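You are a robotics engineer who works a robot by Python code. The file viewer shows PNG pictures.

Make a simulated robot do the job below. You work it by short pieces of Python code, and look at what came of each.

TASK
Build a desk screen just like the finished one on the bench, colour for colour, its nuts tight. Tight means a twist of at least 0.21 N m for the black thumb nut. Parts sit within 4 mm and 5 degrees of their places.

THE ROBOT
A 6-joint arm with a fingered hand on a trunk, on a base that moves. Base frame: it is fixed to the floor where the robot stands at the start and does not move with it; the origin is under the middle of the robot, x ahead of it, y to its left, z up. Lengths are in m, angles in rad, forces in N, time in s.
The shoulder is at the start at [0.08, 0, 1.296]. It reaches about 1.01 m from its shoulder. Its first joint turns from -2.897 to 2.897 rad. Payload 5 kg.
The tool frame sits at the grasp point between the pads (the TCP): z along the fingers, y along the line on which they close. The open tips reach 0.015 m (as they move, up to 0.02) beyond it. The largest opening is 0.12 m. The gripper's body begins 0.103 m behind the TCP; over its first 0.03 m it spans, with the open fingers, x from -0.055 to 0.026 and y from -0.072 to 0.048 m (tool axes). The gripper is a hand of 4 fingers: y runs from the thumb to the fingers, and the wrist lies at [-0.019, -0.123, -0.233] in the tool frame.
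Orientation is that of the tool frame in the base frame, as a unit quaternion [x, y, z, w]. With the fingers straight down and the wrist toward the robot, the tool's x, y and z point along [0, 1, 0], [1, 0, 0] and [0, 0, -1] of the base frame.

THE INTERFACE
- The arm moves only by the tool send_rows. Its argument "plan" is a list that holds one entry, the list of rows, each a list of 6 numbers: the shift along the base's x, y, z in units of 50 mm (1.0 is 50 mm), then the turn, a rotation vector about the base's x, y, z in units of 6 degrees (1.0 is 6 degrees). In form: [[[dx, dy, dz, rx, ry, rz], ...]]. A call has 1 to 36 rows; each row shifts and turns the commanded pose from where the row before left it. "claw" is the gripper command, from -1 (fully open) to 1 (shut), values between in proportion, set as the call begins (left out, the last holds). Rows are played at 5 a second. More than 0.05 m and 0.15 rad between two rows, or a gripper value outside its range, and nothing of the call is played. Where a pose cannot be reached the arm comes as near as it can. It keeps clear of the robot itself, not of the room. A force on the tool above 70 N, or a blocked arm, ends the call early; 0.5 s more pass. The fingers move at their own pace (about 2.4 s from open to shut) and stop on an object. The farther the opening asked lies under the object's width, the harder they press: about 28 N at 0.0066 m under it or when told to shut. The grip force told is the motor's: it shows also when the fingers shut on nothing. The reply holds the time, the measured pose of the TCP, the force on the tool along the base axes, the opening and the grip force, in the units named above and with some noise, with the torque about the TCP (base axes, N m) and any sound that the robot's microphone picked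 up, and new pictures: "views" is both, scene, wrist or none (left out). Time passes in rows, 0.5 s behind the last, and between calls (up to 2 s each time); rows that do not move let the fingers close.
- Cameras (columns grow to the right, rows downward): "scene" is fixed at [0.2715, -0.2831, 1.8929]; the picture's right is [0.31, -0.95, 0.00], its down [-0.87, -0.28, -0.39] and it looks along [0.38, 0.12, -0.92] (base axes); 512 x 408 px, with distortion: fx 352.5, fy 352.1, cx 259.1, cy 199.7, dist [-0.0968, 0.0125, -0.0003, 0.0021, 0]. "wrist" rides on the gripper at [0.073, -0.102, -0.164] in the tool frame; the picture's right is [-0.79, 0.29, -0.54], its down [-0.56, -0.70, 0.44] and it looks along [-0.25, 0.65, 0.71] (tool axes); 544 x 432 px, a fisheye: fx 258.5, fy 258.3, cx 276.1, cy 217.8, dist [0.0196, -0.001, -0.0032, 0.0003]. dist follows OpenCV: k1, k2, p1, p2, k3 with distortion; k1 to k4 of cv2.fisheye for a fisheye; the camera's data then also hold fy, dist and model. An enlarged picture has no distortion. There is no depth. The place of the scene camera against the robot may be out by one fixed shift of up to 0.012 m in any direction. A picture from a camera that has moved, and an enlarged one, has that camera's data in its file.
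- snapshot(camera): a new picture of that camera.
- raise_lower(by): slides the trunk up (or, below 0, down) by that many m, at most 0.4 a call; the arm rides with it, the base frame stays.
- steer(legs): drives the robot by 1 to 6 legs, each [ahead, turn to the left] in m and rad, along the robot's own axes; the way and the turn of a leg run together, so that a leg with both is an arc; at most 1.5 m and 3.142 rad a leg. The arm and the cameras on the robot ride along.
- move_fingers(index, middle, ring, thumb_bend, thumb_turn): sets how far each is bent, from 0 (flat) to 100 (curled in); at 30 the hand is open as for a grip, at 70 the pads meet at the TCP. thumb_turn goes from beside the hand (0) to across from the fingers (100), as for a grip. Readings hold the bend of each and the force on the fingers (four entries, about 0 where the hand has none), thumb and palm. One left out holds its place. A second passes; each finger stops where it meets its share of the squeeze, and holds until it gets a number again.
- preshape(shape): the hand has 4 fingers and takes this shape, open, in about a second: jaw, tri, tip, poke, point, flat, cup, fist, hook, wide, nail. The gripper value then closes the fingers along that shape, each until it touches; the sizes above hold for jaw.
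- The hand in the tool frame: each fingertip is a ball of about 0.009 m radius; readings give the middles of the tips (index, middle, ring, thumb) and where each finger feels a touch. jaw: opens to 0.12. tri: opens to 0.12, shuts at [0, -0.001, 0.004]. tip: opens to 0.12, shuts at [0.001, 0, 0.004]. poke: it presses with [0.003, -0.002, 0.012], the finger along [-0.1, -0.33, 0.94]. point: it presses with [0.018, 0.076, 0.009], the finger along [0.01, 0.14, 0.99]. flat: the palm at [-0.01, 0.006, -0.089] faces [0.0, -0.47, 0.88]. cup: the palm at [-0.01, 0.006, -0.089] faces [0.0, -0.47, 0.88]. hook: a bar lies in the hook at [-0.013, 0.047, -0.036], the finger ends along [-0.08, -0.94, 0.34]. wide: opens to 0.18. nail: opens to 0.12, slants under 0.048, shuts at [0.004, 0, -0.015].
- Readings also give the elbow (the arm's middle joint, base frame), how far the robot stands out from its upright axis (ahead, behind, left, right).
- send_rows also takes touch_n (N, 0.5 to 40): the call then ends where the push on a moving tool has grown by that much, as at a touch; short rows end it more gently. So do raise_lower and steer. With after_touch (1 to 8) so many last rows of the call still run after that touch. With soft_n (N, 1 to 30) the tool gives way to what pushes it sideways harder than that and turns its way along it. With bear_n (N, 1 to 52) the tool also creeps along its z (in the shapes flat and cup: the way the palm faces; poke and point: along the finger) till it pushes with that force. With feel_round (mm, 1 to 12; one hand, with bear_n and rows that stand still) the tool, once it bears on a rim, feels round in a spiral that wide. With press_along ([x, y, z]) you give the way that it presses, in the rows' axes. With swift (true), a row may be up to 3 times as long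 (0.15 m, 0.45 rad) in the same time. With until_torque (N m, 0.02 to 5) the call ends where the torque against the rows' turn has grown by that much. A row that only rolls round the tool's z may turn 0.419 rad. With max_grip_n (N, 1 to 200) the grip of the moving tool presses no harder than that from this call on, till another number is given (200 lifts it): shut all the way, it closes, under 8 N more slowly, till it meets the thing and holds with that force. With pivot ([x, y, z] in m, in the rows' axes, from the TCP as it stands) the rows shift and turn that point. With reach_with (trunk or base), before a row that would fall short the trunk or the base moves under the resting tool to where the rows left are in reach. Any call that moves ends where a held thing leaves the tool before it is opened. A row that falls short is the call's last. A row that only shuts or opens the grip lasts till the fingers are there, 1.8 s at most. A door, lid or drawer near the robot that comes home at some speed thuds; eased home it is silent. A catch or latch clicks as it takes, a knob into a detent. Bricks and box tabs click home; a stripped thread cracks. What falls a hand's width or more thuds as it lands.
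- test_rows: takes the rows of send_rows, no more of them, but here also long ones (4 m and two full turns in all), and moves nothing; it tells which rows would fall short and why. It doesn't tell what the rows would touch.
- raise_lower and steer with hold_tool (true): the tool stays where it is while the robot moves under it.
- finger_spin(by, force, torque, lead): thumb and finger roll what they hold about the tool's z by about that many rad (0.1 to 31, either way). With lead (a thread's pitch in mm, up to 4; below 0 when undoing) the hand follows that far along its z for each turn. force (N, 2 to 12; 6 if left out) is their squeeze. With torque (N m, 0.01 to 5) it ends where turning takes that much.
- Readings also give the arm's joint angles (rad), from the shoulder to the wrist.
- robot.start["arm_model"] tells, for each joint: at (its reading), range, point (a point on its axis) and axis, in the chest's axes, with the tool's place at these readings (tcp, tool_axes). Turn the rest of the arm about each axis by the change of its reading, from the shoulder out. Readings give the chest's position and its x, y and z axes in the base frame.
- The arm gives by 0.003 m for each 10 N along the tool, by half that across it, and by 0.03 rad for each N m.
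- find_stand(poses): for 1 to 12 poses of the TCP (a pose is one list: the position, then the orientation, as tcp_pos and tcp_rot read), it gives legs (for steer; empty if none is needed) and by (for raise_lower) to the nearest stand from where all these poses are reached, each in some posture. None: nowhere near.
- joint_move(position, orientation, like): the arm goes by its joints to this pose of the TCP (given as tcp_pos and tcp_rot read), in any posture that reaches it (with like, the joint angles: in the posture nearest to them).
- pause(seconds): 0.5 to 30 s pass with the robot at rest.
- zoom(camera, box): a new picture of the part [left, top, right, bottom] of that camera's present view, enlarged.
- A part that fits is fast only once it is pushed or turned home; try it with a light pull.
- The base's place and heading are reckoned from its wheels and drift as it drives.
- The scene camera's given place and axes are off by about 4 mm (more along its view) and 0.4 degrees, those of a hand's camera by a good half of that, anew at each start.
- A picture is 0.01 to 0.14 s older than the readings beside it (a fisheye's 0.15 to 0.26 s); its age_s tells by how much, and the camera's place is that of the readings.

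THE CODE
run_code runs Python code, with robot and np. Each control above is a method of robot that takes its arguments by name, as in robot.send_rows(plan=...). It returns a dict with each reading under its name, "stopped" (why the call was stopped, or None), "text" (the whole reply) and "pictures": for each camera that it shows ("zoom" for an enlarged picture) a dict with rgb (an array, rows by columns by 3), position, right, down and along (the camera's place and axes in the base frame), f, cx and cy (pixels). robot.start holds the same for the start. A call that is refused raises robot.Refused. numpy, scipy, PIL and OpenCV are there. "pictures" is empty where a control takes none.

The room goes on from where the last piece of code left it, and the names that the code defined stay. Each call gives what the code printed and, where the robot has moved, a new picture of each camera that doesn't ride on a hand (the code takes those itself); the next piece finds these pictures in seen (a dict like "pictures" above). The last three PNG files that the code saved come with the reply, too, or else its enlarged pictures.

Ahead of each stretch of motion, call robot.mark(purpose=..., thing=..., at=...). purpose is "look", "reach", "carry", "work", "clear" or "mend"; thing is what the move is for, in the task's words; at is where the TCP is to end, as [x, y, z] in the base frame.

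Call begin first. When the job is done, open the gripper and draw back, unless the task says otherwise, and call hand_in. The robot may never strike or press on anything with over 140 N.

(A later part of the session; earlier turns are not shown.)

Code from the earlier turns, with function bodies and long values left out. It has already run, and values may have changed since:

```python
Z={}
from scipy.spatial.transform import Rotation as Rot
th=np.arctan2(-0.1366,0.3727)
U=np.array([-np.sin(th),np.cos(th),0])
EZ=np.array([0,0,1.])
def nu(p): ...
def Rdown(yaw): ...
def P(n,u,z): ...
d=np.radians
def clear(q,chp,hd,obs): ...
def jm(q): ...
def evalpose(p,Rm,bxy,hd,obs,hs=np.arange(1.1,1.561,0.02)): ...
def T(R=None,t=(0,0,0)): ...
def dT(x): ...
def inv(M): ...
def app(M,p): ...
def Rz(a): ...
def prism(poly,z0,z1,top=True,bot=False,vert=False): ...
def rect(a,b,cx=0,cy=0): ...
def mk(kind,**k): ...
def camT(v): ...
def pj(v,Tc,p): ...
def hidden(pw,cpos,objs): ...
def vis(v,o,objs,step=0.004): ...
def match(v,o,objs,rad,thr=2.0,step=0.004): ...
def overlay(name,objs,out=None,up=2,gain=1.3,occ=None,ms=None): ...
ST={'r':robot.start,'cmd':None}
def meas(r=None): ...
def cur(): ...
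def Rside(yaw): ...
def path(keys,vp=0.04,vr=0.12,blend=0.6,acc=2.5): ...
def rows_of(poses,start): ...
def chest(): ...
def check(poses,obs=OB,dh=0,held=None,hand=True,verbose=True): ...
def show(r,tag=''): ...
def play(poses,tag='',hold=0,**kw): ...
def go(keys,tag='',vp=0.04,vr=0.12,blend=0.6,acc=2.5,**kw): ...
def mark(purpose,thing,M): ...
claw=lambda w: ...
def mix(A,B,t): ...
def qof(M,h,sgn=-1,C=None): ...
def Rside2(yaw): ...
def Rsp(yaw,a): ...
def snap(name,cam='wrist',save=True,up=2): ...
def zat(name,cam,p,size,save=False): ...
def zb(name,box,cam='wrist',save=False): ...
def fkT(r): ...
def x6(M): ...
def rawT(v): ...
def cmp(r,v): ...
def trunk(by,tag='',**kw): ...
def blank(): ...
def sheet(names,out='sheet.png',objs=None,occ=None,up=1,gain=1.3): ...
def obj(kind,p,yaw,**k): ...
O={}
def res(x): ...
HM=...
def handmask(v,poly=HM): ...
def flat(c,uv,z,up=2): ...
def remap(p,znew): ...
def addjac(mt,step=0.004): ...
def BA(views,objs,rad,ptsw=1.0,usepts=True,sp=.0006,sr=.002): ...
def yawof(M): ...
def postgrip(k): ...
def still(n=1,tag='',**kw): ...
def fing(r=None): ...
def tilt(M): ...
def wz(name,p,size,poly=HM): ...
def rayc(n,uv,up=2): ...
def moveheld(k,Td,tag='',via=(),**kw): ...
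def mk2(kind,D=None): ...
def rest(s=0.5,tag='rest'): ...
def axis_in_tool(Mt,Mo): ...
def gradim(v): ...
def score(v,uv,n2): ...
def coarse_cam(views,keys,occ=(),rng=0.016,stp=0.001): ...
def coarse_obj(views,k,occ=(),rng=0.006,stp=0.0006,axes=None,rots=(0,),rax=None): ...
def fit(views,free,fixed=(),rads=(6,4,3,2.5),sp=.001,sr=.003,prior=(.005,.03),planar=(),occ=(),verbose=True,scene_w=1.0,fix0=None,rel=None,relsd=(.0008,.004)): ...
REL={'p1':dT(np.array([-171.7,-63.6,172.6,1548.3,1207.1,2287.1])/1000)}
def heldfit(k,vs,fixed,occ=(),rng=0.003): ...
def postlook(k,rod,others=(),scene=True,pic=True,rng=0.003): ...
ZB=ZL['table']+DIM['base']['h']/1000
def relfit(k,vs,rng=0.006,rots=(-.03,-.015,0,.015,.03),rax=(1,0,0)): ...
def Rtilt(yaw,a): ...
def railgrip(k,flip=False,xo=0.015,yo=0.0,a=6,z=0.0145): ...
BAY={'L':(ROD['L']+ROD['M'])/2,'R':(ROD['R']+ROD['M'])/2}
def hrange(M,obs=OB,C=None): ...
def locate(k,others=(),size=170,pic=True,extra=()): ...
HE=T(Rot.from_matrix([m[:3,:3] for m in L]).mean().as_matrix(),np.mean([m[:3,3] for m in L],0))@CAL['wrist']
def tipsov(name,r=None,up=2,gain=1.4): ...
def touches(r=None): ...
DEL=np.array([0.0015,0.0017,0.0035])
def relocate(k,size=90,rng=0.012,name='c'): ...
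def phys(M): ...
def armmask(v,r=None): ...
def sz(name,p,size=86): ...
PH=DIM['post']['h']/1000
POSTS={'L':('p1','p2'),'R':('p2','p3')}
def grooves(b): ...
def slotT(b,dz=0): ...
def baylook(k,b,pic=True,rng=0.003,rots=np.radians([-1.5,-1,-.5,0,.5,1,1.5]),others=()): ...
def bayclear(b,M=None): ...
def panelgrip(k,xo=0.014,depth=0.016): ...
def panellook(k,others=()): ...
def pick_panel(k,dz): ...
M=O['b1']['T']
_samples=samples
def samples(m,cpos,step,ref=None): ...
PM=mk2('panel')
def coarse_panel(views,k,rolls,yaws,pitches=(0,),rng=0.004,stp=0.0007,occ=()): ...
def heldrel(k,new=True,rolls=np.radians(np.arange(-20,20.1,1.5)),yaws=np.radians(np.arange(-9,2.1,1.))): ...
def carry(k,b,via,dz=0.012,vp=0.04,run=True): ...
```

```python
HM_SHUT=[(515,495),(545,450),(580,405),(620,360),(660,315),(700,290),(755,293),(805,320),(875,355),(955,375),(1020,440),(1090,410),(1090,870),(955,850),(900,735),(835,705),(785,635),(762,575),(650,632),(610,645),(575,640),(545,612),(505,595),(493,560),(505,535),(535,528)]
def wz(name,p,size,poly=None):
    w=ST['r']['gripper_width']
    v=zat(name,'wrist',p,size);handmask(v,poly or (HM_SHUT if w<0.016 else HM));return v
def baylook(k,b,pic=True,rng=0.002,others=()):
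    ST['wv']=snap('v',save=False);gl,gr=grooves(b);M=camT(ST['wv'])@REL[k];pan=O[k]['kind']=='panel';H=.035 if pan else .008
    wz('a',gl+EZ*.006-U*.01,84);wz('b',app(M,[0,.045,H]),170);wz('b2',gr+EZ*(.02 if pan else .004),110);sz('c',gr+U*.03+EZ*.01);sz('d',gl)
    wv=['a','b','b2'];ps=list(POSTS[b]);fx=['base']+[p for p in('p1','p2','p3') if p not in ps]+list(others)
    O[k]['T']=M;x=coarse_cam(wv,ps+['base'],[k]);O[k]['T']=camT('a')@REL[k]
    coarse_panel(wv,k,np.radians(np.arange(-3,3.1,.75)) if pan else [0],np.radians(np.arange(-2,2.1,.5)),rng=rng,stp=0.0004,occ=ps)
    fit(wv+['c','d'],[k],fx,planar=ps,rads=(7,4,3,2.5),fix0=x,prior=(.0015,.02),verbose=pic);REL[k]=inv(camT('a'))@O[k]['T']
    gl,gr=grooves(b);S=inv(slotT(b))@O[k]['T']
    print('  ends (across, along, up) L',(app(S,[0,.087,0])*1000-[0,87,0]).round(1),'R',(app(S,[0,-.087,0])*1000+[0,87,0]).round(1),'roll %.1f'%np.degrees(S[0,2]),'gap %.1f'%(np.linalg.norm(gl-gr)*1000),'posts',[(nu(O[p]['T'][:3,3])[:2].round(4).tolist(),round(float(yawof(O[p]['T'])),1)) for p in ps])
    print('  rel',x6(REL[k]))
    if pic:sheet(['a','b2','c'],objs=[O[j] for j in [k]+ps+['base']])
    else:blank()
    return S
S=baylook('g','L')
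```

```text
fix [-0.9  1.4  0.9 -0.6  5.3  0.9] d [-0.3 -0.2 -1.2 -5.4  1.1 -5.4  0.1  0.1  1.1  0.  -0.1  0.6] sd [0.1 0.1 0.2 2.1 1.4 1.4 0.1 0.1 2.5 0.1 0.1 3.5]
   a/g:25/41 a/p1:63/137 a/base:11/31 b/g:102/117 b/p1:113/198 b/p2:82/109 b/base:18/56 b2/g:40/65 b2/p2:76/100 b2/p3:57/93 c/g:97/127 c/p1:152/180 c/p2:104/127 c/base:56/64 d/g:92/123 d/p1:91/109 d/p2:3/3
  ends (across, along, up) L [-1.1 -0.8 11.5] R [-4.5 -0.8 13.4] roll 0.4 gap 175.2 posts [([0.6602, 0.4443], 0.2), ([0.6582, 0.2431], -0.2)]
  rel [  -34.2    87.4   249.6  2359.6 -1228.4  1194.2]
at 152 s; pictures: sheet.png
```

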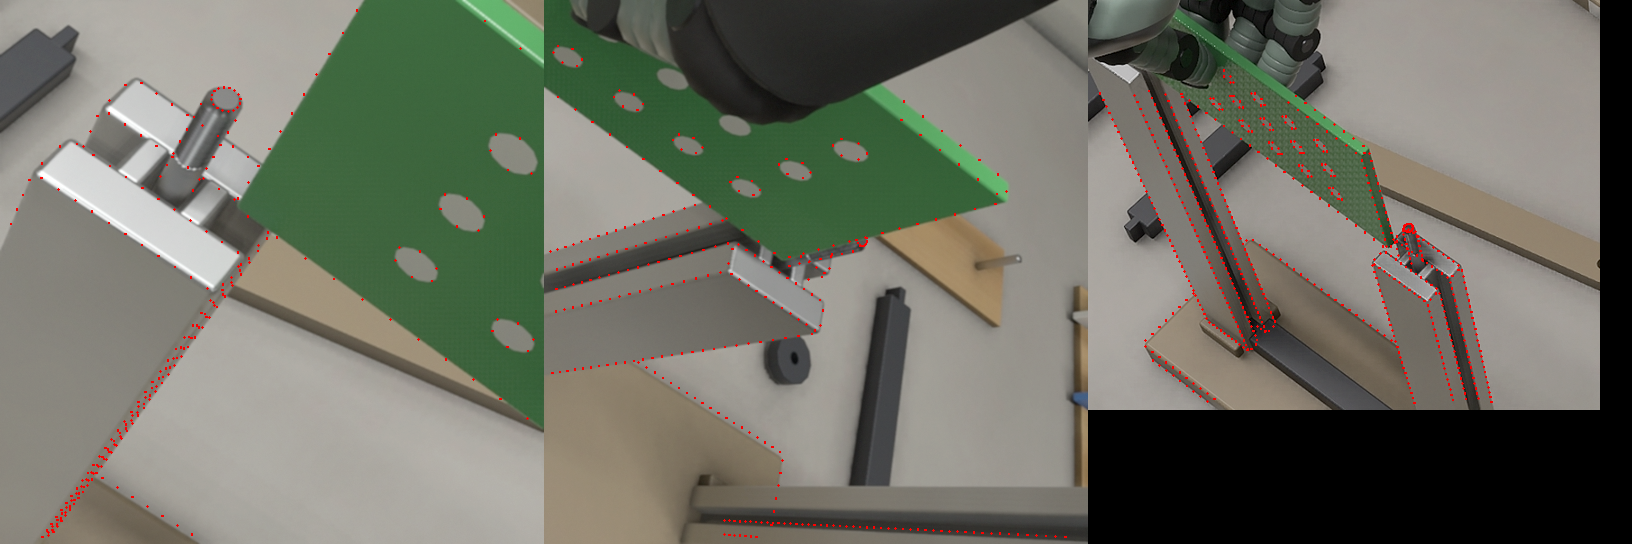

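```python
def enderr(k,b):
    S=inv(slotT(b))@O[k]['T'];a=app(S,[0,.087,0]);c=app(S,[0,-.087,0]);return max(abs(a[0]),abs(c[0])),abs(S[1,3]),min(a[2],c[2])
def insert(k,b,depth,tol=0.0016):
    moveheld(k,slotT(b,0.0035),'align',vp=0.005,acc=1,hold=2);baylook(k,b,pic=False)
    e=enderr(k,b)
    if e[0]>tol or e[1]>0.002 or e[2]<0.001:print('not lined up',e);return False
    r=moveheld(k,slotT(b,-depth),'enter',via=[slotT(b,0.0015)],vp=0.005,blend=0.2,acc=1,touch_n=3);fing()
    return not r['stopped']
ok=insert('g','L',0.025);print(ok,bayclear('L'))
ST['wv']=snap('v',save=False);gl,gr=grooves('L');wz('a',gl,100);sz('c',gr+U*.06);sheet(['a','c'])
```

```text
align t153.3 nuz [0.6593 0.3537 1.1025]  err mm [ 0.9 -0.4  0. ] mrad [-2. -3.  0.] F [ 0.5  0.4 -1.1] M [ 0.02 -0.    0.01] w 0.0001 g 28.4 h 1.5469 stop: None
  ends (across, along, up) L [-1.3  0.6  3.9] R [0.3 0.6 3.1] roll 0.2 gap 175.4 posts [([0.6606, 0.4449], 0.0), ([0.6584, 0.2435], -0.1)]
  rel [  -34.9    87.1   250.   2358.3 -1240.1  1200.3]
enter t155.1 nuz [0.6582 0.3536 1.0734]  err mm [-0.5 -0.2 -0.5] mrad [-2. -4. -1.] F [ 0.1  0.6 -0.1] M [ 0.02  0.02 -0.03] w 0.0001 g 27.9 h 1.5469 stop: None
   ff [19.9, 2.8, 3.6, 0.1, 26.2, 0.0] bend [69.0, 71.0, 71.0, 68.0, 100.0] tips [[6.7, 6.8, 6.7], [-13.9, 6.0, 4.6], [-35.3, 4.4, -0.1], [1.4, -11.3, 2.9]] ['touch: [[0.0079, 0.0007, 0.005], [-0.0129, -0.001, 0.0033], [-0.0352, -0.0026, -0.0016], [-0.0007, -0.0034, 0.0039]]']
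True (np.float64(30.0), np.float64(40.7))
at 155 s; pictures: scene, none.png, sheet.png
```

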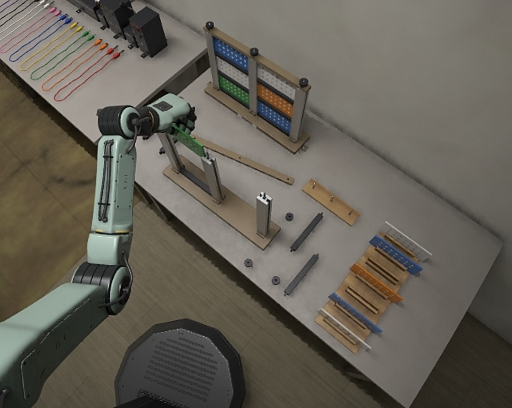

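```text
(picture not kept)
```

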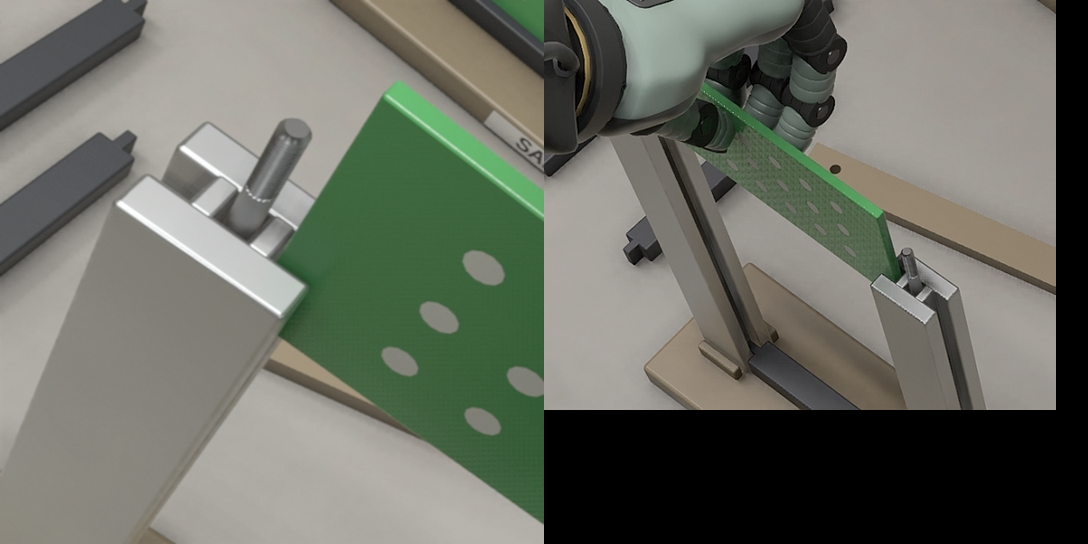

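```python
STACK={'L':0.016,'R':0.0}
def slide(k,b,margin=0.010):
    dz=O[k]['T'][2,3]-(ZB+STACK[b])
    r=trunk(-(dz-margin),'slide');O[k]['T'][2,3]-=dz-margin
    if r['stopped'] or np.linalg.norm(r['wrist_force'])>6:fing();return False
    c=cur();r=go([T(None,-EZ*(margin+.005))@c],'seat',vp=0.004,acc=1,touch_n=4)
    left=margin-(c[2,3]-cur()[2,3]);print('  above its place by %.1f mm'%(left*1000))
    if not r['stopped'] or abs(left)>0.004:return False
    O[k]['T']=slotT(b,STACK[b]-PH);STACK[b]+=0.016 if O[k]['kind']=='rail' else 0.080;return True
print(slide('g','L'))
print('h      ',' '.join('%.3f'%h for h in np.arange(1.12,1.57,0.04)))
for a in(6,3):
  for fl in(True,False):
    G=phys(railgrip('R2',fl,xo=0.012,a=a,z=0.0155))
    print(a,fl,hrange(G),'|',qof(G,1.31),qof(T(None,EZ*.035)@G,1.31))
sz('c',np.r_[BAY['L'][:2],ZB+.1],100);ST['wv']=snap('v',save=False);wz('a',np.r_[gl[:2],ZB+.04]-U*.03,130);sheet(['a','c'])
```

```text
slide t158.5 nuz [0.6595 0.3525 0.8359]  err mm [ 0.7 -1.3  0.2] mrad [-2. -4. -1.] F [ 0.1  0.6 -1.5] M [-0.02 -0.03 -0.02] w 0.0001 g 27.9 h 1.312 stop: None
seat t160.1 nuz [0.6597 0.3528 0.8259]  F [-0.6 -0.   0.1] M [ 0.03 -0.03  0.  ] w 0.0001 g 28.1 h 1.3119 stop: stopped in row 5: the force on the tool changed by as much as was asked; the commanded pose now lies on the row's line, as far along as the tool got
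  above its place by 0.2 mm
True
h       1.120 1.160 1.200 1.240 1.280 1.320 1.360 1.400 1.440 1.480 1.520 1.560
6 True   --    --    --    --     37    37   --    --    --    --    --    --   | [ 0.8329  0.7927  0.      0.6359  0.5473 -1.7897 -1.956 ] [ 0.8329  0.76    0.      0.8033  0.5676 -1.9041 -1.882 ]
6 False   --     12    12    12    12    12    12    12    12    12   --    --   | [ 0.4448  0.3552  0.      1.398  -0.6396 -1.601   1.4811] [ 0.4448  0.3659  0.      1.4848 -0.6437 -1.6791  1.4227]
3 True   --    --    --    --     38    38    38   --    --    --    --    --   | [ 0.8411  0.7339  0.      0.7555  0.5684 -1.8069 -1.958 ] [ 0.8411  0.7141  0.      0.8961  0.5879 -1.9081 -1.8892]
3 False   --      3     3     3     3     3     3     3     3     3   --    --   | [ 0.4436  0.3881  0.      1.3535 -0.6437 -1.634   1.4574] [ 0.4436  0.3979  0.      1.4411 -0.6497 -1.7118  1.3984]
at 160 s; pictures: scene, sheet.png
```

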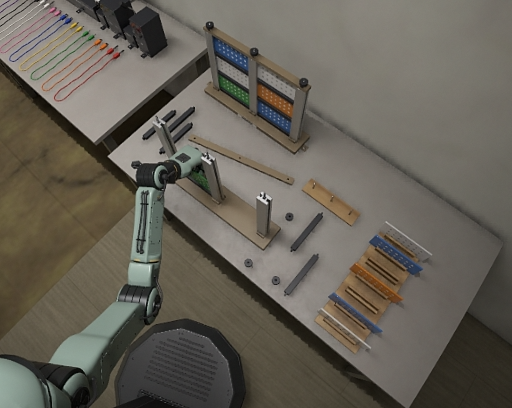

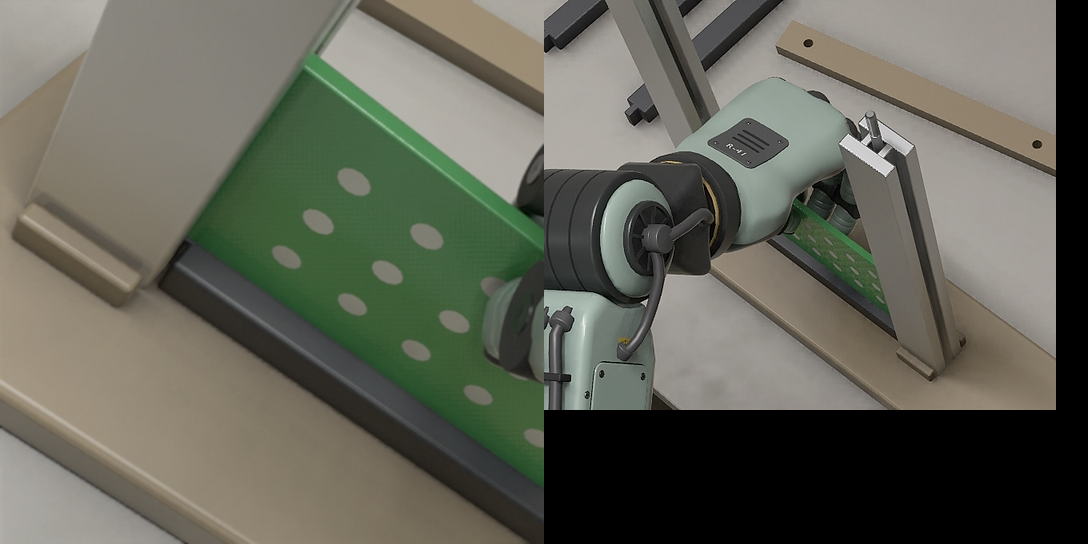

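```python
def exitkeys(b,up=0.046):
    c=cur();u=c[:3,3]@U;z=c[2,3]
    return [T(None,EZ*up)@c,T(c[:3,:3],P(.55,u,z+up+.02))]
def tryp(keys,**kw):
    c=cur();pp=path([c]+keys,**kw);check(pp);tr=robot.test_rows(plan=[rows_of(pp,c)[:36]])['text'] if len(pp)<=36 else 'every (not tested)'
    if not tr.startswith('every'):print(tr);return None
    return pp
G=phys(railgrip('R2',True,xo=0.012,z=0.0155));pre=T(None,EZ*.035)@G
keys=exitkeys('L')+[T(Rdown(th),P(.525,.22,.86)),T(Rtilt(th+d(25),d(3)),P(.53,-.04,.79)),T(Rtilt(th+d(65),d(6)),P(.585,-.135,.775)),pre]
pp=tryp(keys,blend=0.45)
if pp:
    mark('clear','green panel',keys[1]);still(1,'open',claw=claw(0.038))
    mark('reach','second rail',G);r=play(pp,'to R2',hold=1)
def raillook(k,others=()):
    ST['wv']=snap('v',save=False);M=O[k]['T'].copy();Mc=cur();s=np.sign(M[:3,1]@Mc[:3,0])
    wz('a',app(M,[0,.05*s,.008]),150);sz('c',M[:3,3],86)
    x=coarse_cam(['a'],[k]+list(others));fit(['a','c'],[],list(others),planar=[k],fix0=x,prior=(.001,.01))
    Mt=camT('a')@inv(HE)@T(None,DEL);A=inv(Mt)@O[k]['T'];t=app(A,[0,0,.008])*1000
    print('  moved',x6(inv(M)@O[k]['T']),'middle in tool',t.round(1),'yaw in tool %.1f'%np.degrees(np.arcsin(A[1,1]*s)))
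    sheet(['a','c'],objs=[O[j] for j in[k]+list(others)]);return t
if pp:raillook('R2',['n3'])
```

```text
25 rows; clear {'h:table': (36, 23), 'h:rack': (37, 24), 'h:rL': (57, 0), 'rM': (55, 0), 'h:rM': (47, 1), 'h:rR': (50, 11), 'h:pL': (42, 0), 'pM': (37, 0), 'h:pM': (32, 0), 'h:pR': (38, 12)} max dq [0.14 0.08 0.   0.14 0.13 0.09 0.17] q6 -1.9 -1.3 end q [ 0.83  0.76  0.    0.8   0.57 -1.9  -1.89]
open t161.7 nuz [0.6599 0.3528 0.8256]  F [ 0.1 -0.2 -0.2] M [-0.02 -0.03  0.  ] w 0.0399 g 0.0 h 1.3119 stop: None
to R2 t167.0 nuz [ 0.6096 -0.1482  0.7711]  err mm [-1.2  0.4  0.2] mrad [2. 2. 2.] F [-0.7  0.2  0. ] M [-0.01  0.02  0.  ] w 0.0397 g 0.1 h 1.312 stop: None
  fix [ 1.5  0.3  0.4 -0.4  4.6  3. ] d [-0.6  0.5 12.4] sd [0.3 0.2 3.8]
   a/R2:34/47 a/n3:27/32 c/R2:3/5 c/n3:25/32
  moved [-0.6  0.5  0.   0.   0.  12.4] middle in tool [-15.   -0.7  42.1] yaw in tool -1.0
at 167 s; pictures: scene, sheet.png
```

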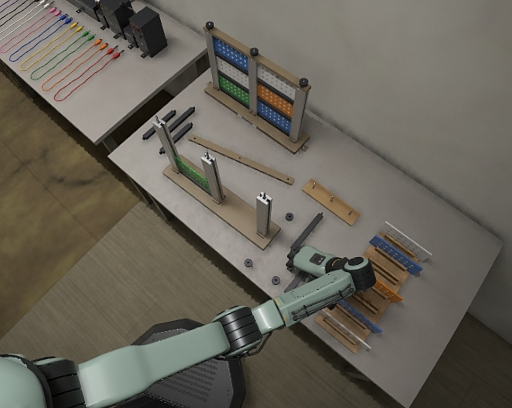

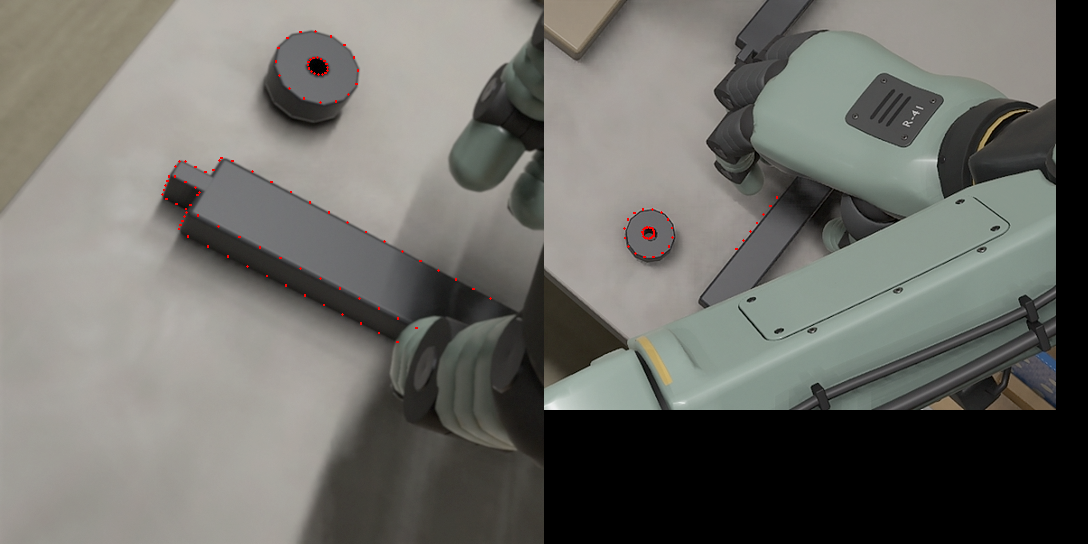

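```python
def pick_rail(k,G):
    r=go([T(None,-EZ*.0015)@G],'down',vp=0.006,acc=1,touch_n=3);fing()
    if cur()[2,3]>G[2,3]+0.004:print('stopped high');return False
    ST['wv']=snap('v',save=False);M=O[k]['T'];s=np.sign(M[:3,1]@cur()[:3,0])
    if s<0:O[k]['T']=M=M@T(Rz(np.pi))
    wz('a',app(M,[0,.05,.008]),150);x=coarse_cam(['a'],[k],rng=0.02);x=fit(['a'],[],[k],fix0=x,verbose=False)
    Mt=camT('a')@inv(HE)@T(None,DEL);t=app(inv(Mt)@M,[0,0,.008])*1000;mt=match(Z['a'],O[k],[O[k]],2.5);print('  middle in tool',t.round(1),len(mt['pl']),mt['tot'])
    if abs(t[1])>6 or len(mt['pl'])<0.6*mt['tot']:sheet(['a'],objs=[O[k]]);return False
    REL[k]=inv(camT('a'))@M
    r=still(3,'grip',claw=1.0);fing();return r['gripper_width']>=0.008 and max(r['finger forces'])>8
ok=pick_rail('R2',G);print(ok)
if ok:
    mark('carry','second rail',np.r_[BAY['R'][:2],0.755])
    r=trunk(0.24,'up');fing();heldrel('R2',rolls=np.radians([-3,0,3]))
```

```text
down t169.5 nuz [ 0.6104 -0.1473  0.7369]  F [ 0.6 -0.4  2.9] M [ 0.06 -0.05  0.02] w 0.0398 g 0.1 h 1.312 stop: stopped in row 7: the force on the tool changed by as much as was asked; the commanded pose now lies on the row's line, as far along as the tool got
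   ff [0.1, 2.6, 0.1, 0.1, 0.0, 0.1] bend [57.0, 58.0, 58.0, 56.0, 100.0] tips [[8.1, 27.5, 5.4], [-13.7, 27.8, 5.1], [-35.4, 27.8, 0.1], [0.5, -31.0, 3.2]] ['touch: [-, [-0.0188, 0.0257, 0.0152], -, -]']
  middle in tool [-9.4  0.1  7.4] 44 45
grip t171.5 nuz [ 0.6091 -0.1485  0.7361]  F [ 0.6 -0.8 -0.2] M [ 0.06  0.05 -0.01] w 0.0144 g 27.7 h 1.3119 stop: None
   ff [16.0, 6.4, 2.5, 0.0, 24.8, 0.0] bend [66.0, 68.0, 69.0, 63.0, 100.0] tips [[5.9, 14.7, 5.4], [-13.8, 14.2, 3.8], [-35.8, 11.9, -0.1], [0.9, -17.7, 3.4]] ['touch: [[0.0073, 0.009, 0.0049], [-0.0131, 0.007, 0.0034], [-0.0351, 0.0051, -0.0004], [0.0011, -0.0118, 0.0035]]']
True
up t175.2 nuz [ 0.61   -0.1493  0.9749]  F [-0.2  0.2 -1.8] M [-0.    0.01  0.  ] w 0.0139 g 27.8 h 1.5502 stop: None
   ff [15.4, 6.3, 3.4, 0.0, 25.0, 0.0] bend [66.0, 68.0, 69.0, 63.0, 100.0] tips [[5.9, 14.7, 5.4], [-13.8, 14.2, 3.8], [-35.8, 11.9, -0.1], [0.7, -18.9, 3.2]] ['touch: [[0.007, 0.0092, 0.0055], [-0.0142, 0.0064, 0.0038], [-0.0349, 0.0054, -0.0004], [-0.0001, -0.0124, 0.0032]]']
  fix [-0.1 -0.   0.3 -0.  -0.3  0.1] d [ -0.5  -0.4   1.   -1.4 -27.5   5.9] sd [ 1.   1.   1.1 10.4  9.6  6.8]
   a/R2:35/38 b/R2:9/25
  [ 0.6182 -0.1487  0.9565] yaw 82.7 tilt [0.29 1.42] in tool [-9.6 -2.6  7.3] [   -4.8    57.4   218.   2371.3 -1304.4  1030.9]
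at 175 s; pictures: scene, sheet.png
```

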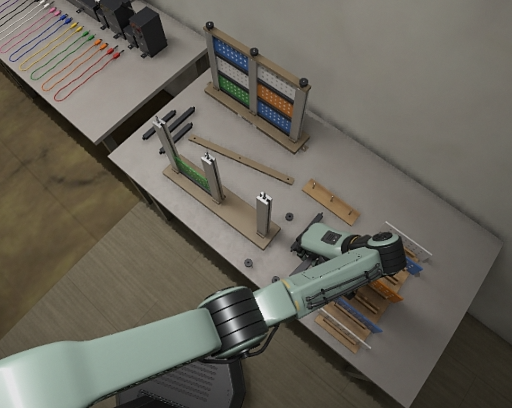

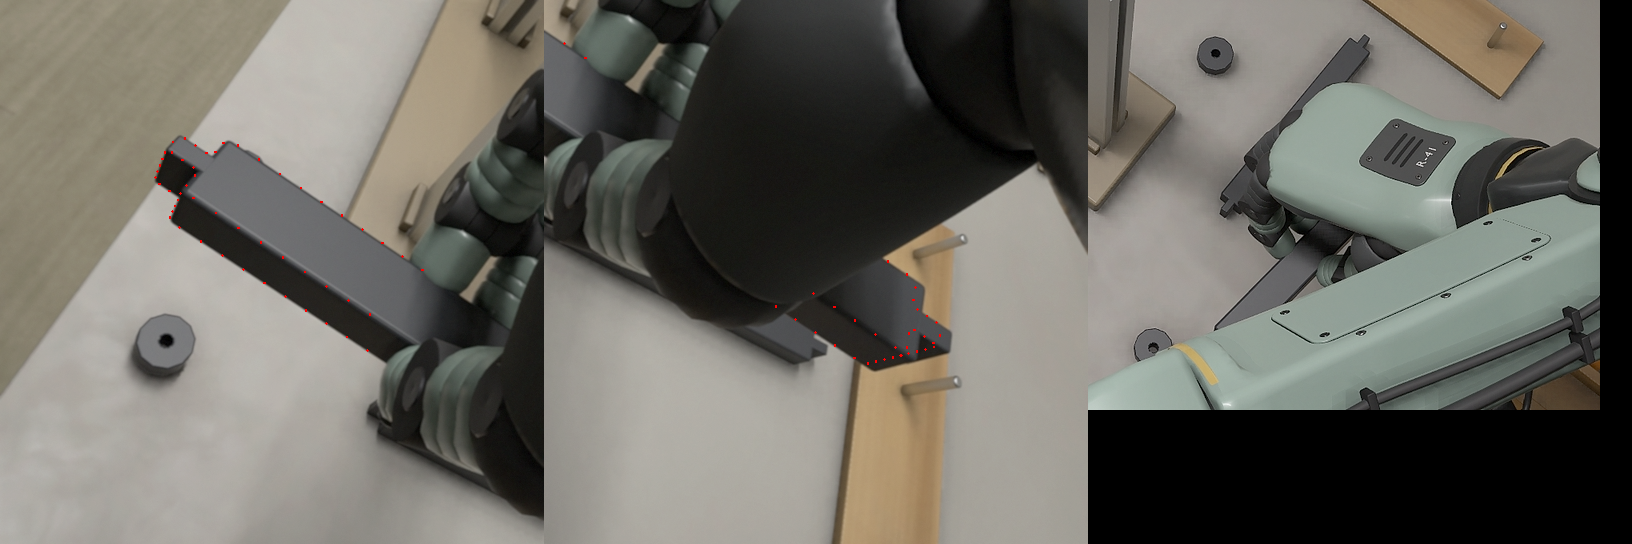

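```python
def refine_rel(k):
    coarse_panel(['a','b'],k,[0],np.radians(np.arange(-2,2.1,.4)),pitches=np.radians(np.arange(-2,2.1,.5)),rng=0.002,stp=0.0004)
    fit(['a','b','c'],[k],[],rads=(6,4,2.5),prior=(.002,.04));REL[k]=inv(camT('a'))@O[k]['T']
    print(' ',nu(O[k]['T'][:3,3]),'yaw',yawof(O[k]['T']).round(1),'tilt',tilt(O[k]['T']),x6(REL[k]))
refine_rel('R2')
def carry2(k,b,Vs,dz=0.012,vp=0.04,run=True):
    Td=slotT(b,dz);c=cur();Hd=inv(O[k]['T'])@c
    H=[.008] if O[k]['kind']=='rail' else [.003,.04]
    pp=path([c]+[V@Hd for V in Vs]+[Td@Hd],vp=vp)
    check(pp,held=[(app(inv(Hd),[0,y,h]),.008 if len(H)==1 else .003) for y in(-.085,-.04,0,.04,.085) for h in H])
    tr=robot.test_rows(plan=[rows_of(pp,c)])['text']
    if not tr.startswith('every'):print(tr);return False
    if run:moveheld(k,Td,'over bay',via=Vs,hold=2,vp=vp)
    return True
if carry2('R2','R',[T(Rz(th+d(35)),P(.555,-.06,.99)),T(None,P(-.075,0,.012))@slotT('R',.012)]): S=baylook('R2','R')
```

```text
fix [-0.1  0.1  0.5  0.1 -0.2  0. ] d [-1.  -0.2  1.7  9.9 -2.9  6. ] sd [1.  1.  1.  8.8 8.6 5.8]
   a/R2:35/36 b/R2:18/24
  [ 0.6184 -0.1497  0.9582] yaw 81.8 tilt [-1.16  1.45] [   -4.2    57.2   216.   2361.4 -1291.   1001.6]
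16 rows; clear {'h:rM': (4, 15), 'h:rR': (5, 15), 'h:pM': (12, 15), 'h:pR': (12, 15)} max dq [0.13 0.1  0.   0.19 0.14 0.07 0.21] q6 -1.83 -1.35 end q [ 0.22  0.26  0.    1.76  0.08 -1.35  0.08]
over bay t179.0 nuz [0.6559 0.1507 1.0551]  err mm [-1.2 -0.1  1.7] mrad [0. 7. 3.] F [1.  0.8 0.2] M [ 0.01 -0.02 -0.01] w 0.0138 g 27.6 h 1.5502 stop: None
  fix [-0.3  1.3  2.3  1.7  4.1 -2.8] d [ 1.  -0.4 -2.4 14.   2.3 10.1  0.1 -0.   6.8  0.9  0.6 -3.6] sd [0.2 0.1 0.3 3.9 5.  2.3 0.1 0.1 3.  0.1 0.1 3.4]
   a/R2:29/31 a/p2:61/83 b/R2:35/37 b/p2:151/217 b/p3:26/38 b/base:53/63 b2/R2:19/23 b2/p3:65/99 c/R2:35/44 c/p3:111/138 c/base:46/48 d/R2:13/13
  ends (across, along, up) L [-4.7 -0.3 10.7] R [ 0.5 -0.2  9.5] roll 0.5 gap 174.6 posts [([0.6585, 0.2435], 0.2), ([0.6591, 0.0429], -0.4)]
  rel [   -3.8    57.8   215.9  2352.8 -1330.7  1026.6]
at 179 s; pictures: scene, sheet.png
```

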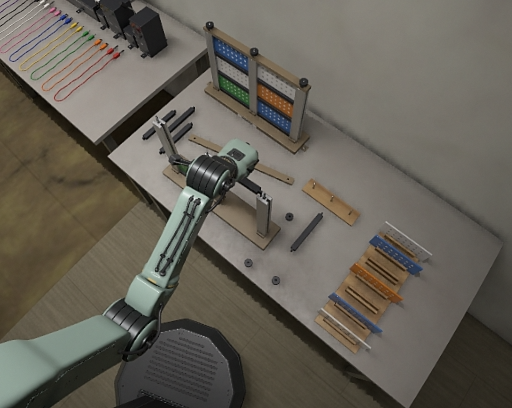

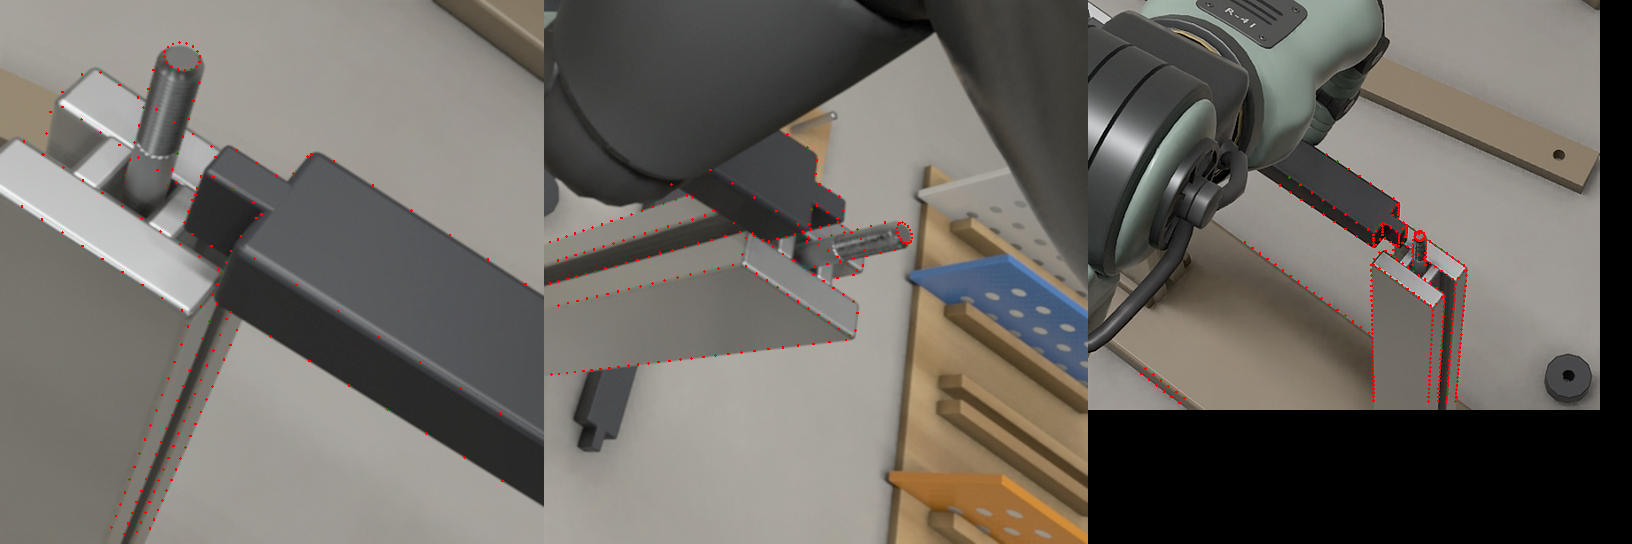

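```python
def finish(k,b,depth=0.022):
    ok=insert(k,b,depth)
    if ok:
        cl=bayclear(b);print('  hand clear',cl)
        ok=min(cl)>6 and slide(k,b)
    ST['wv']=snap('v',save=False);gl,gr=grooves(b);z=O[k]['T'][2,3]
    wz('a',np.r_[gl[:2],z+.01]-U*.03,120);sz('c',np.r_[BAY[b][:2],z+.05],100);sheet(['a','c']);print('done',ok);return ok
ok=finish('R2','R')
```

```text
align t180.0 nuz [0.6589 0.1516 1.0479]  err mm [-0.4  0.4  1.1] mrad [0. 9. 5.] F [-0.7 -0.1 -0.2] M [0.01 0.01 0.03] w 0.0138 g 27.6 h 1.5502 stop: None
  ends (across, along, up) L [-0.1  0.3  4.1] R [0.5 0.3 3.9] roll 0.1 gap 174.8 posts [([0.6584, 0.2434], 0.3), ([0.6592, 0.0426], -0.4)]
  rel [   -3.8    57.8   215.9  2353.6 -1331.8  1026. ]
enter t181.9 nuz [0.6586 0.1498 1.021 ]  err mm [-0.5 -1.1  0.2] mrad [ 2. 12. -1.] F [ 1.   0.1 -0.7] M [ 0.01 -0.01 -0.02] w 0.0138 g 27.8 h 1.5502 stop: None
   ff [15.0, 6.2, 3.8, 0.1, 25.0, 0.0] bend [67.0, 67.0, 68.0, 63.0, 100.0] tips [[6.2, 14.3, 4.6], [-13.8, 14.2, 3.8], [-35.8, 11.9, -0.1], [-1.3, -18.7, 2.9]] ['touch: [[0.0073, 0.0083, 0.005], [-0.0143, 0.0068, 0.0042], [-0.035, 0.0061, 0.0], [-0.0021, -0.0117, 0.0033]]']
  hand clear (np.float64(12.1), np.float64(43.7))
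slide t185.4 nuz [0.6592 0.1519 0.7652]  err mm [0.1 1.  1.7] mrad [ 1. 11. -2.] F [ 0.5 -0.2 -0.5] M [0.   0.   0.01] w 0.0139 g 28.3 h 1.2976 stop: None
seat t186.9 nuz [0.6592 0.1513 0.7571]  F [-0.2 -0.2  0.7] M [-0.03  0.01 -0.02] w 0.014 g 27.7 h 1.2976 stop: stopped in row 5: the force on the tool changed by as much as was asked; the commanded pose now lies on the row's line, as far along as the tool got
  above its place by 3.6 mm
done True
at 187 s; pictures: scene, none.png, sheet.png
```

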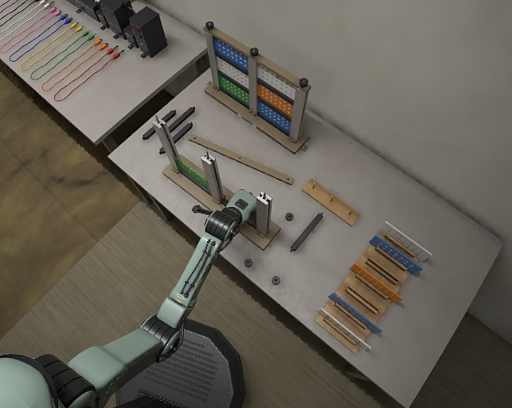

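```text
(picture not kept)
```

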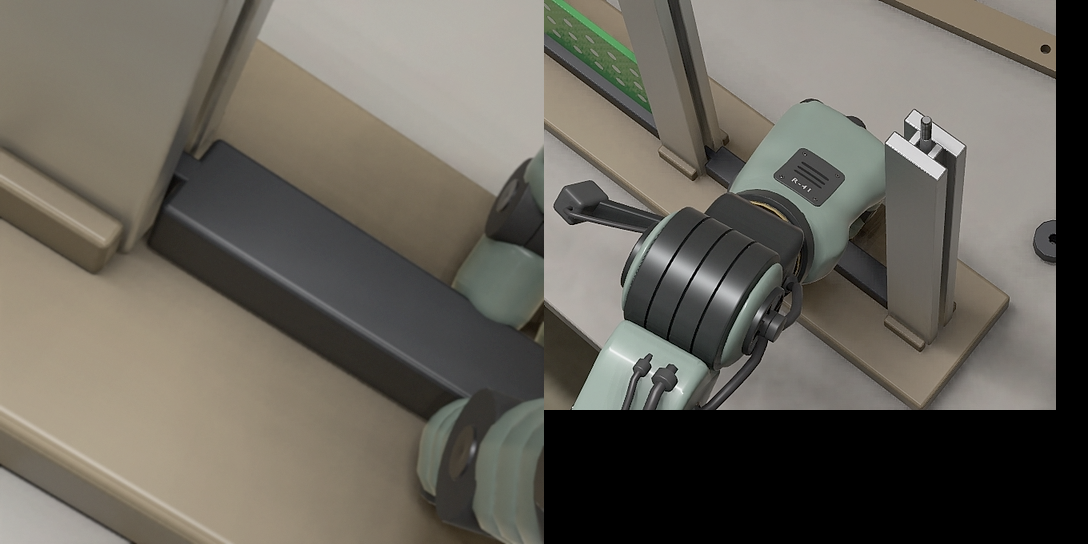

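```python
G=panelgrip('b2');pre=T(None,EZ*.045)@G
keys=exitkeys('R',0.04)+[T(Rdown(th),P(.525,.05,.86)),T(G[:3,:3],P(.53,-.14,.88)),T(G[:3,:3],P(.60,-.32,.875)),pre]
pp=tryp(keys,blend=0.45)
if pp:
    mark('clear','second rail',keys[1]);still(1,'open',claw=claw(0.033))
    mark('reach','blue panel',G);r=play(pp,'to b2',hold=1)
    panellook('b2',['o','w2'])
```

```text
19 rows; clear {'h:table': (33, 0), 'h:rack': (24, 18), 'rR': (38, 0), 'h:rR': (39, 1), 'h:pM': (53, 0), 'pR': (20, 0), 'h:pR': (22, 1), 'h:base': (17, 0)} max dq [0.11 0.08 0.   0.14 0.06 0.07 0.08] q6 -1.74 -1.25 end q [ 1.1   0.52  0.    1.49  0.4  -1.5  -0.63]
open t188.6 nuz [0.6595 0.1514 0.757 ]  F [ 0.1 -0.6 -0.1] M [0.01 0.   0.04] w 0.035 g 0.1 h 1.2976 stop: None
to b2 t192.7 nuz [ 0.6113 -0.3368  0.8413]  err mm [ 0.4 -0.2 -0.1] mrad [ 0. -3.  3.] F [ 0.1  0.4 -0.3] M [0.02 0.03 0.04] w 0.0353 g 0.2 h 1.2976 stop: None
  fix [ 0.9  1.7 -1.3 -0.3  3.4 -0.5] d [-0.1  0.1 -0.1 -2.7  3.2 -3.5] sd [0.2 0.1 0.5 3.4 2.5 2.6]
   a/b2:93/111 a/o:51/62 a/w2:85/107 c/b2:60/88 c/o:81/87
  moved [-0.3 -0.  -0.1 -2.7  3.2 -3.5] top middle in tool [-13.4  -0.2  34.1]
at 193 s; pictures: scene, sheet.png
```

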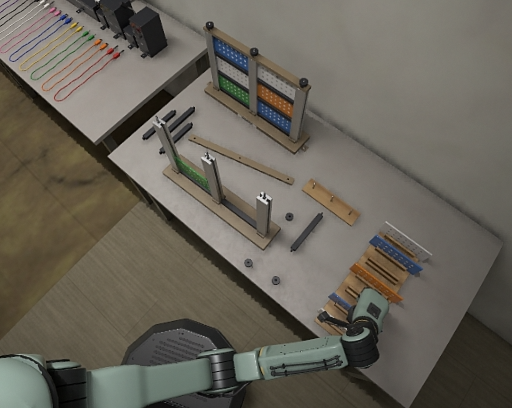

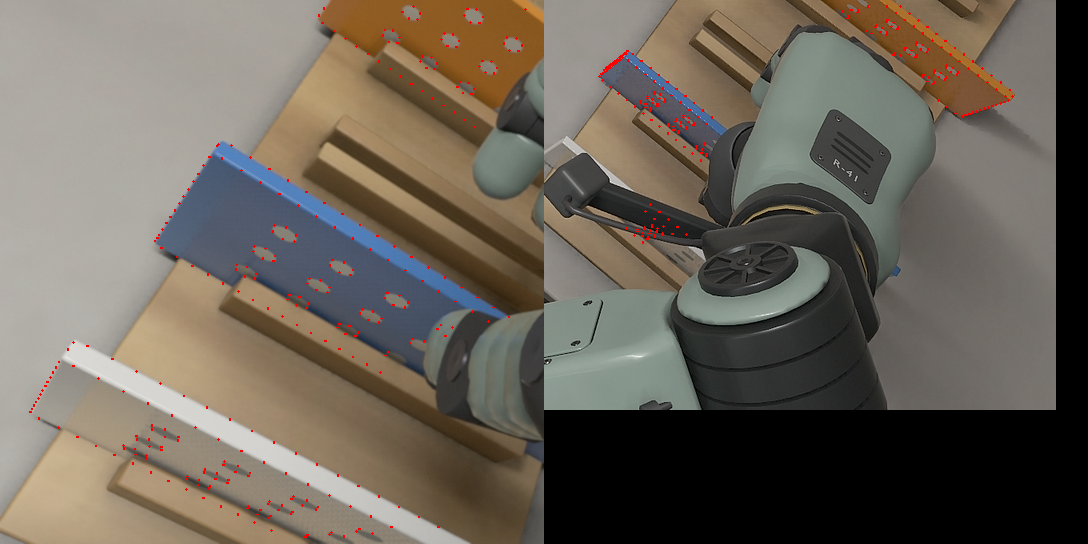

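```python
ok=pick_panel('b2',0.045);print(ok)
if ok:
    mark('carry','blue panel',np.r_[BAY['R'][:2],0.826])
    r=trunk(0.255,'up');fing();heldrel('b2')
```

```text
down t195.0 nuz [ 0.6103 -0.3354  0.7955]  err mm [-0.7  1.2 -0.9] mrad [ 2. -4.  3.] F [ 0.8  0.6 -0.2] M [ 0.03  0.02 -0.03] w 0.0353 g 0.1 h 1.2976 stop: None
  fix [-0.5  1.9  2.6  0.3  1.7 -1.7] d [] sd []
   a/b2:86/110
  top middle in tool [-12.7  -0.6 -12.5]
grip t197.3 nuz [ 0.6104 -0.3353  0.7964]  err mm [-0.6  1.3 -0. ] mrad [ 3. -7.  5.] F [ 1.1  1.1 -0.1] M [ 0.02 -0.09  0.11] w 0.0002 g 28.0 h 1.2976 stop: None
   ff [16.3, 5.7, 3.9, 0.1, 24.5, 0.1] bend [70.0, 71.0, 71.0, 68.0, 100.0] tips [[7.4, 5.0, 5.3], [-14.9, 6.2, 3.2], [-34.7, 5.4, 0.3], [0.6, -12.3, 3.1]] ['touch: [[0.0078, -0.0013, 0.0055], [-0.0152, -0.0016, 0.0047], [-0.0349, -0.002, 0.0012], [-0.0001, -0.0059, 0.0028]]']
True
up t200.9 nuz [ 0.6104 -0.3355  1.05  ]  err mm [-0.5  1.1 -1.4] mrad [ 2. -4.  3.] F [ 0.3 -0.2 -0.7] M [ 0.03 -0.01 -0.01] w 0.0002 g 28.0 h 1.5506 stop: None
   ff [18.0, 4.3, 2.5, 0.0, 24.6, 0.0] bend [69.0, 71.0, 71.0, 68.0, 100.0] tips [[6.1, 5.5, 6.1], [-14.4, 5.8, 3.9], [-36.3, 2.9, -0.7], [-0.1, -12.1, 2.9]] ['touch: [[0.0065, -0.0003, 0.0048], [-0.0138, -0.002, 0.0037], [-0.0351, -0.0041, -0.0007], [0.0002, -0.0057, 0.0027]]']
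  fix [ 2.1  1.1  1.2 -1.7  4.3 -1.2] d [ -1.1  -2.6   2.5 -23.4 -20.2 -20.5] sd [0.4 0.2 0.9 3.  2.3 2.9]
   a/b2:101/107 b/b2:90/93 c/b2:84/85
  [ 0.6027 -0.3506  0.9798] yaw -7.4 tilt [3.32 1.07] in tool [-12.9  -5.8   1.8] [  -31.1    86.5   250.6  2392.6 -1271.2  1146.1]
at 201 s; pictures: scene, sheet.png
```

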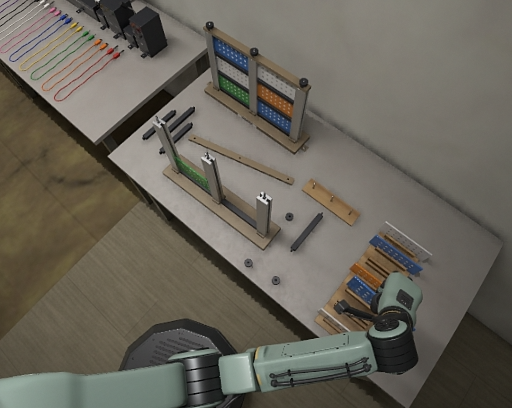

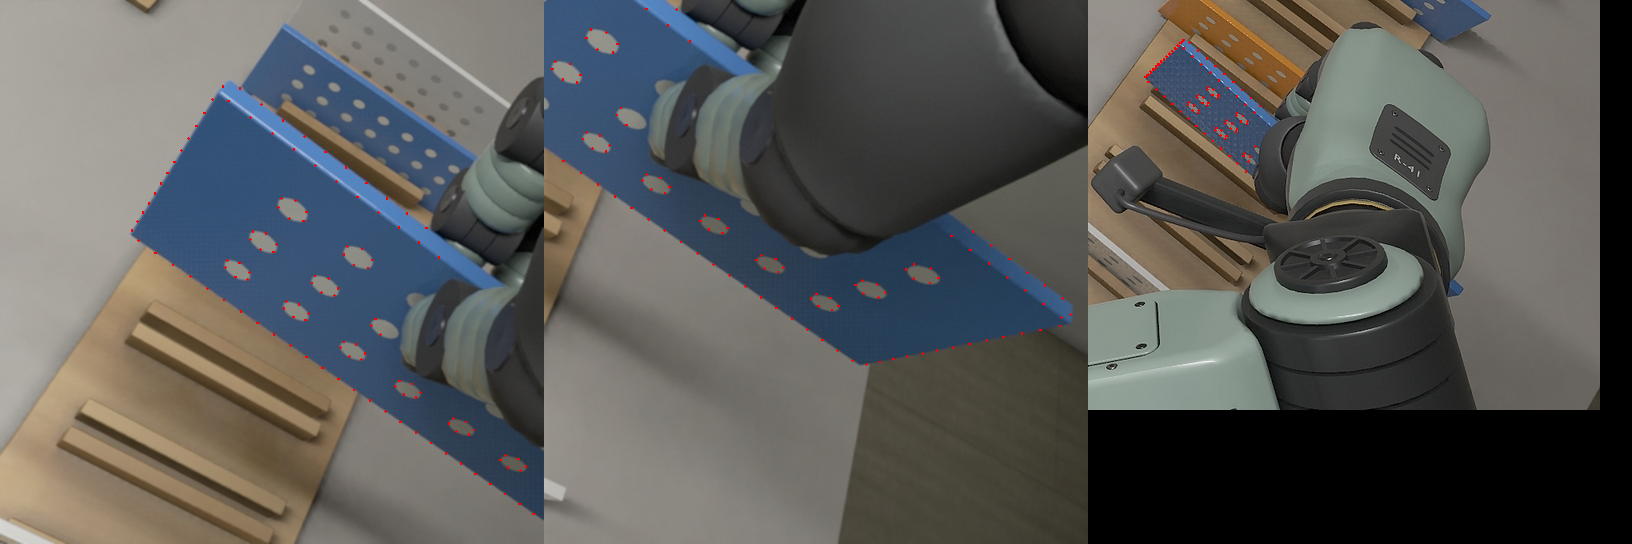

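```python
S0_=slotT('R',.012)
if carry2('b2','R',[T(None,P(-.06,-.22,.012))@S0_,T(None,P(-.05,0,.012))@S0_]): S=baylook('b2','R',others=['F','R2'])
```

```text
16 rows; clear {'h:rM': (9, 15), 'h:rR': (10, 15), 'h:pM': (12, 15), 'h:pR': (12, 15)} max dq [0.1  0.05 0.   0.11 0.06 0.04 0.07] q6 -1.59 -1.41 end q [ 0.15  0.31  0.    1.86 -0.05 -1.47  0.1 ]
over bay t204.9 nuz [0.6612 0.1574 1.109 ]  err mm [-0.   1.3  0.3] mrad [-1. -3. -1.] F [ 0.3  0.7 -1.4] M [ 0.02  0.01 -0.04] w 0.0002 g 28.1 h 1.5506 stop: None
  fix [ 0.4  0.2  0.8  0.9  1.1 -2.6] d [ 0.3 -1.  -0.7 20.8  0.6 16.6 -0.2  0.   1.8  0.1  0.1  2.8] sd [0.1 0.1 0.2 1.7 1.2 1.2 0.1 0.1 2.9 0.1 0.1 3.2]
   a/b2:43/46 a/p2:74/146 a/base:20/33 b/b2:114/115 b/p2:123/200 b/p3:101/133 b/base:51/66 b/R2:66/73 b2/b2:52/61 b2/p3:80/114 c/b2:96/108 c/p2:97/112 c/p3:109/140 c/base:63/66 c/R2:40/52 d/b2:68/77 d/p2:60/70
  ends (across, along, up) L [-3.5  2.5 14.2] R [ 5.4  2.8 10.8] roll 0.8 gap 174.7 posts [([0.6583, 0.2434], 0.4), ([0.6593, 0.0427], -0.2)]
  rel [  -32.5    85.7   250.1  2378.  -1327.9  1190.8]
at 205 s; pictures: scene, sheet.png
```

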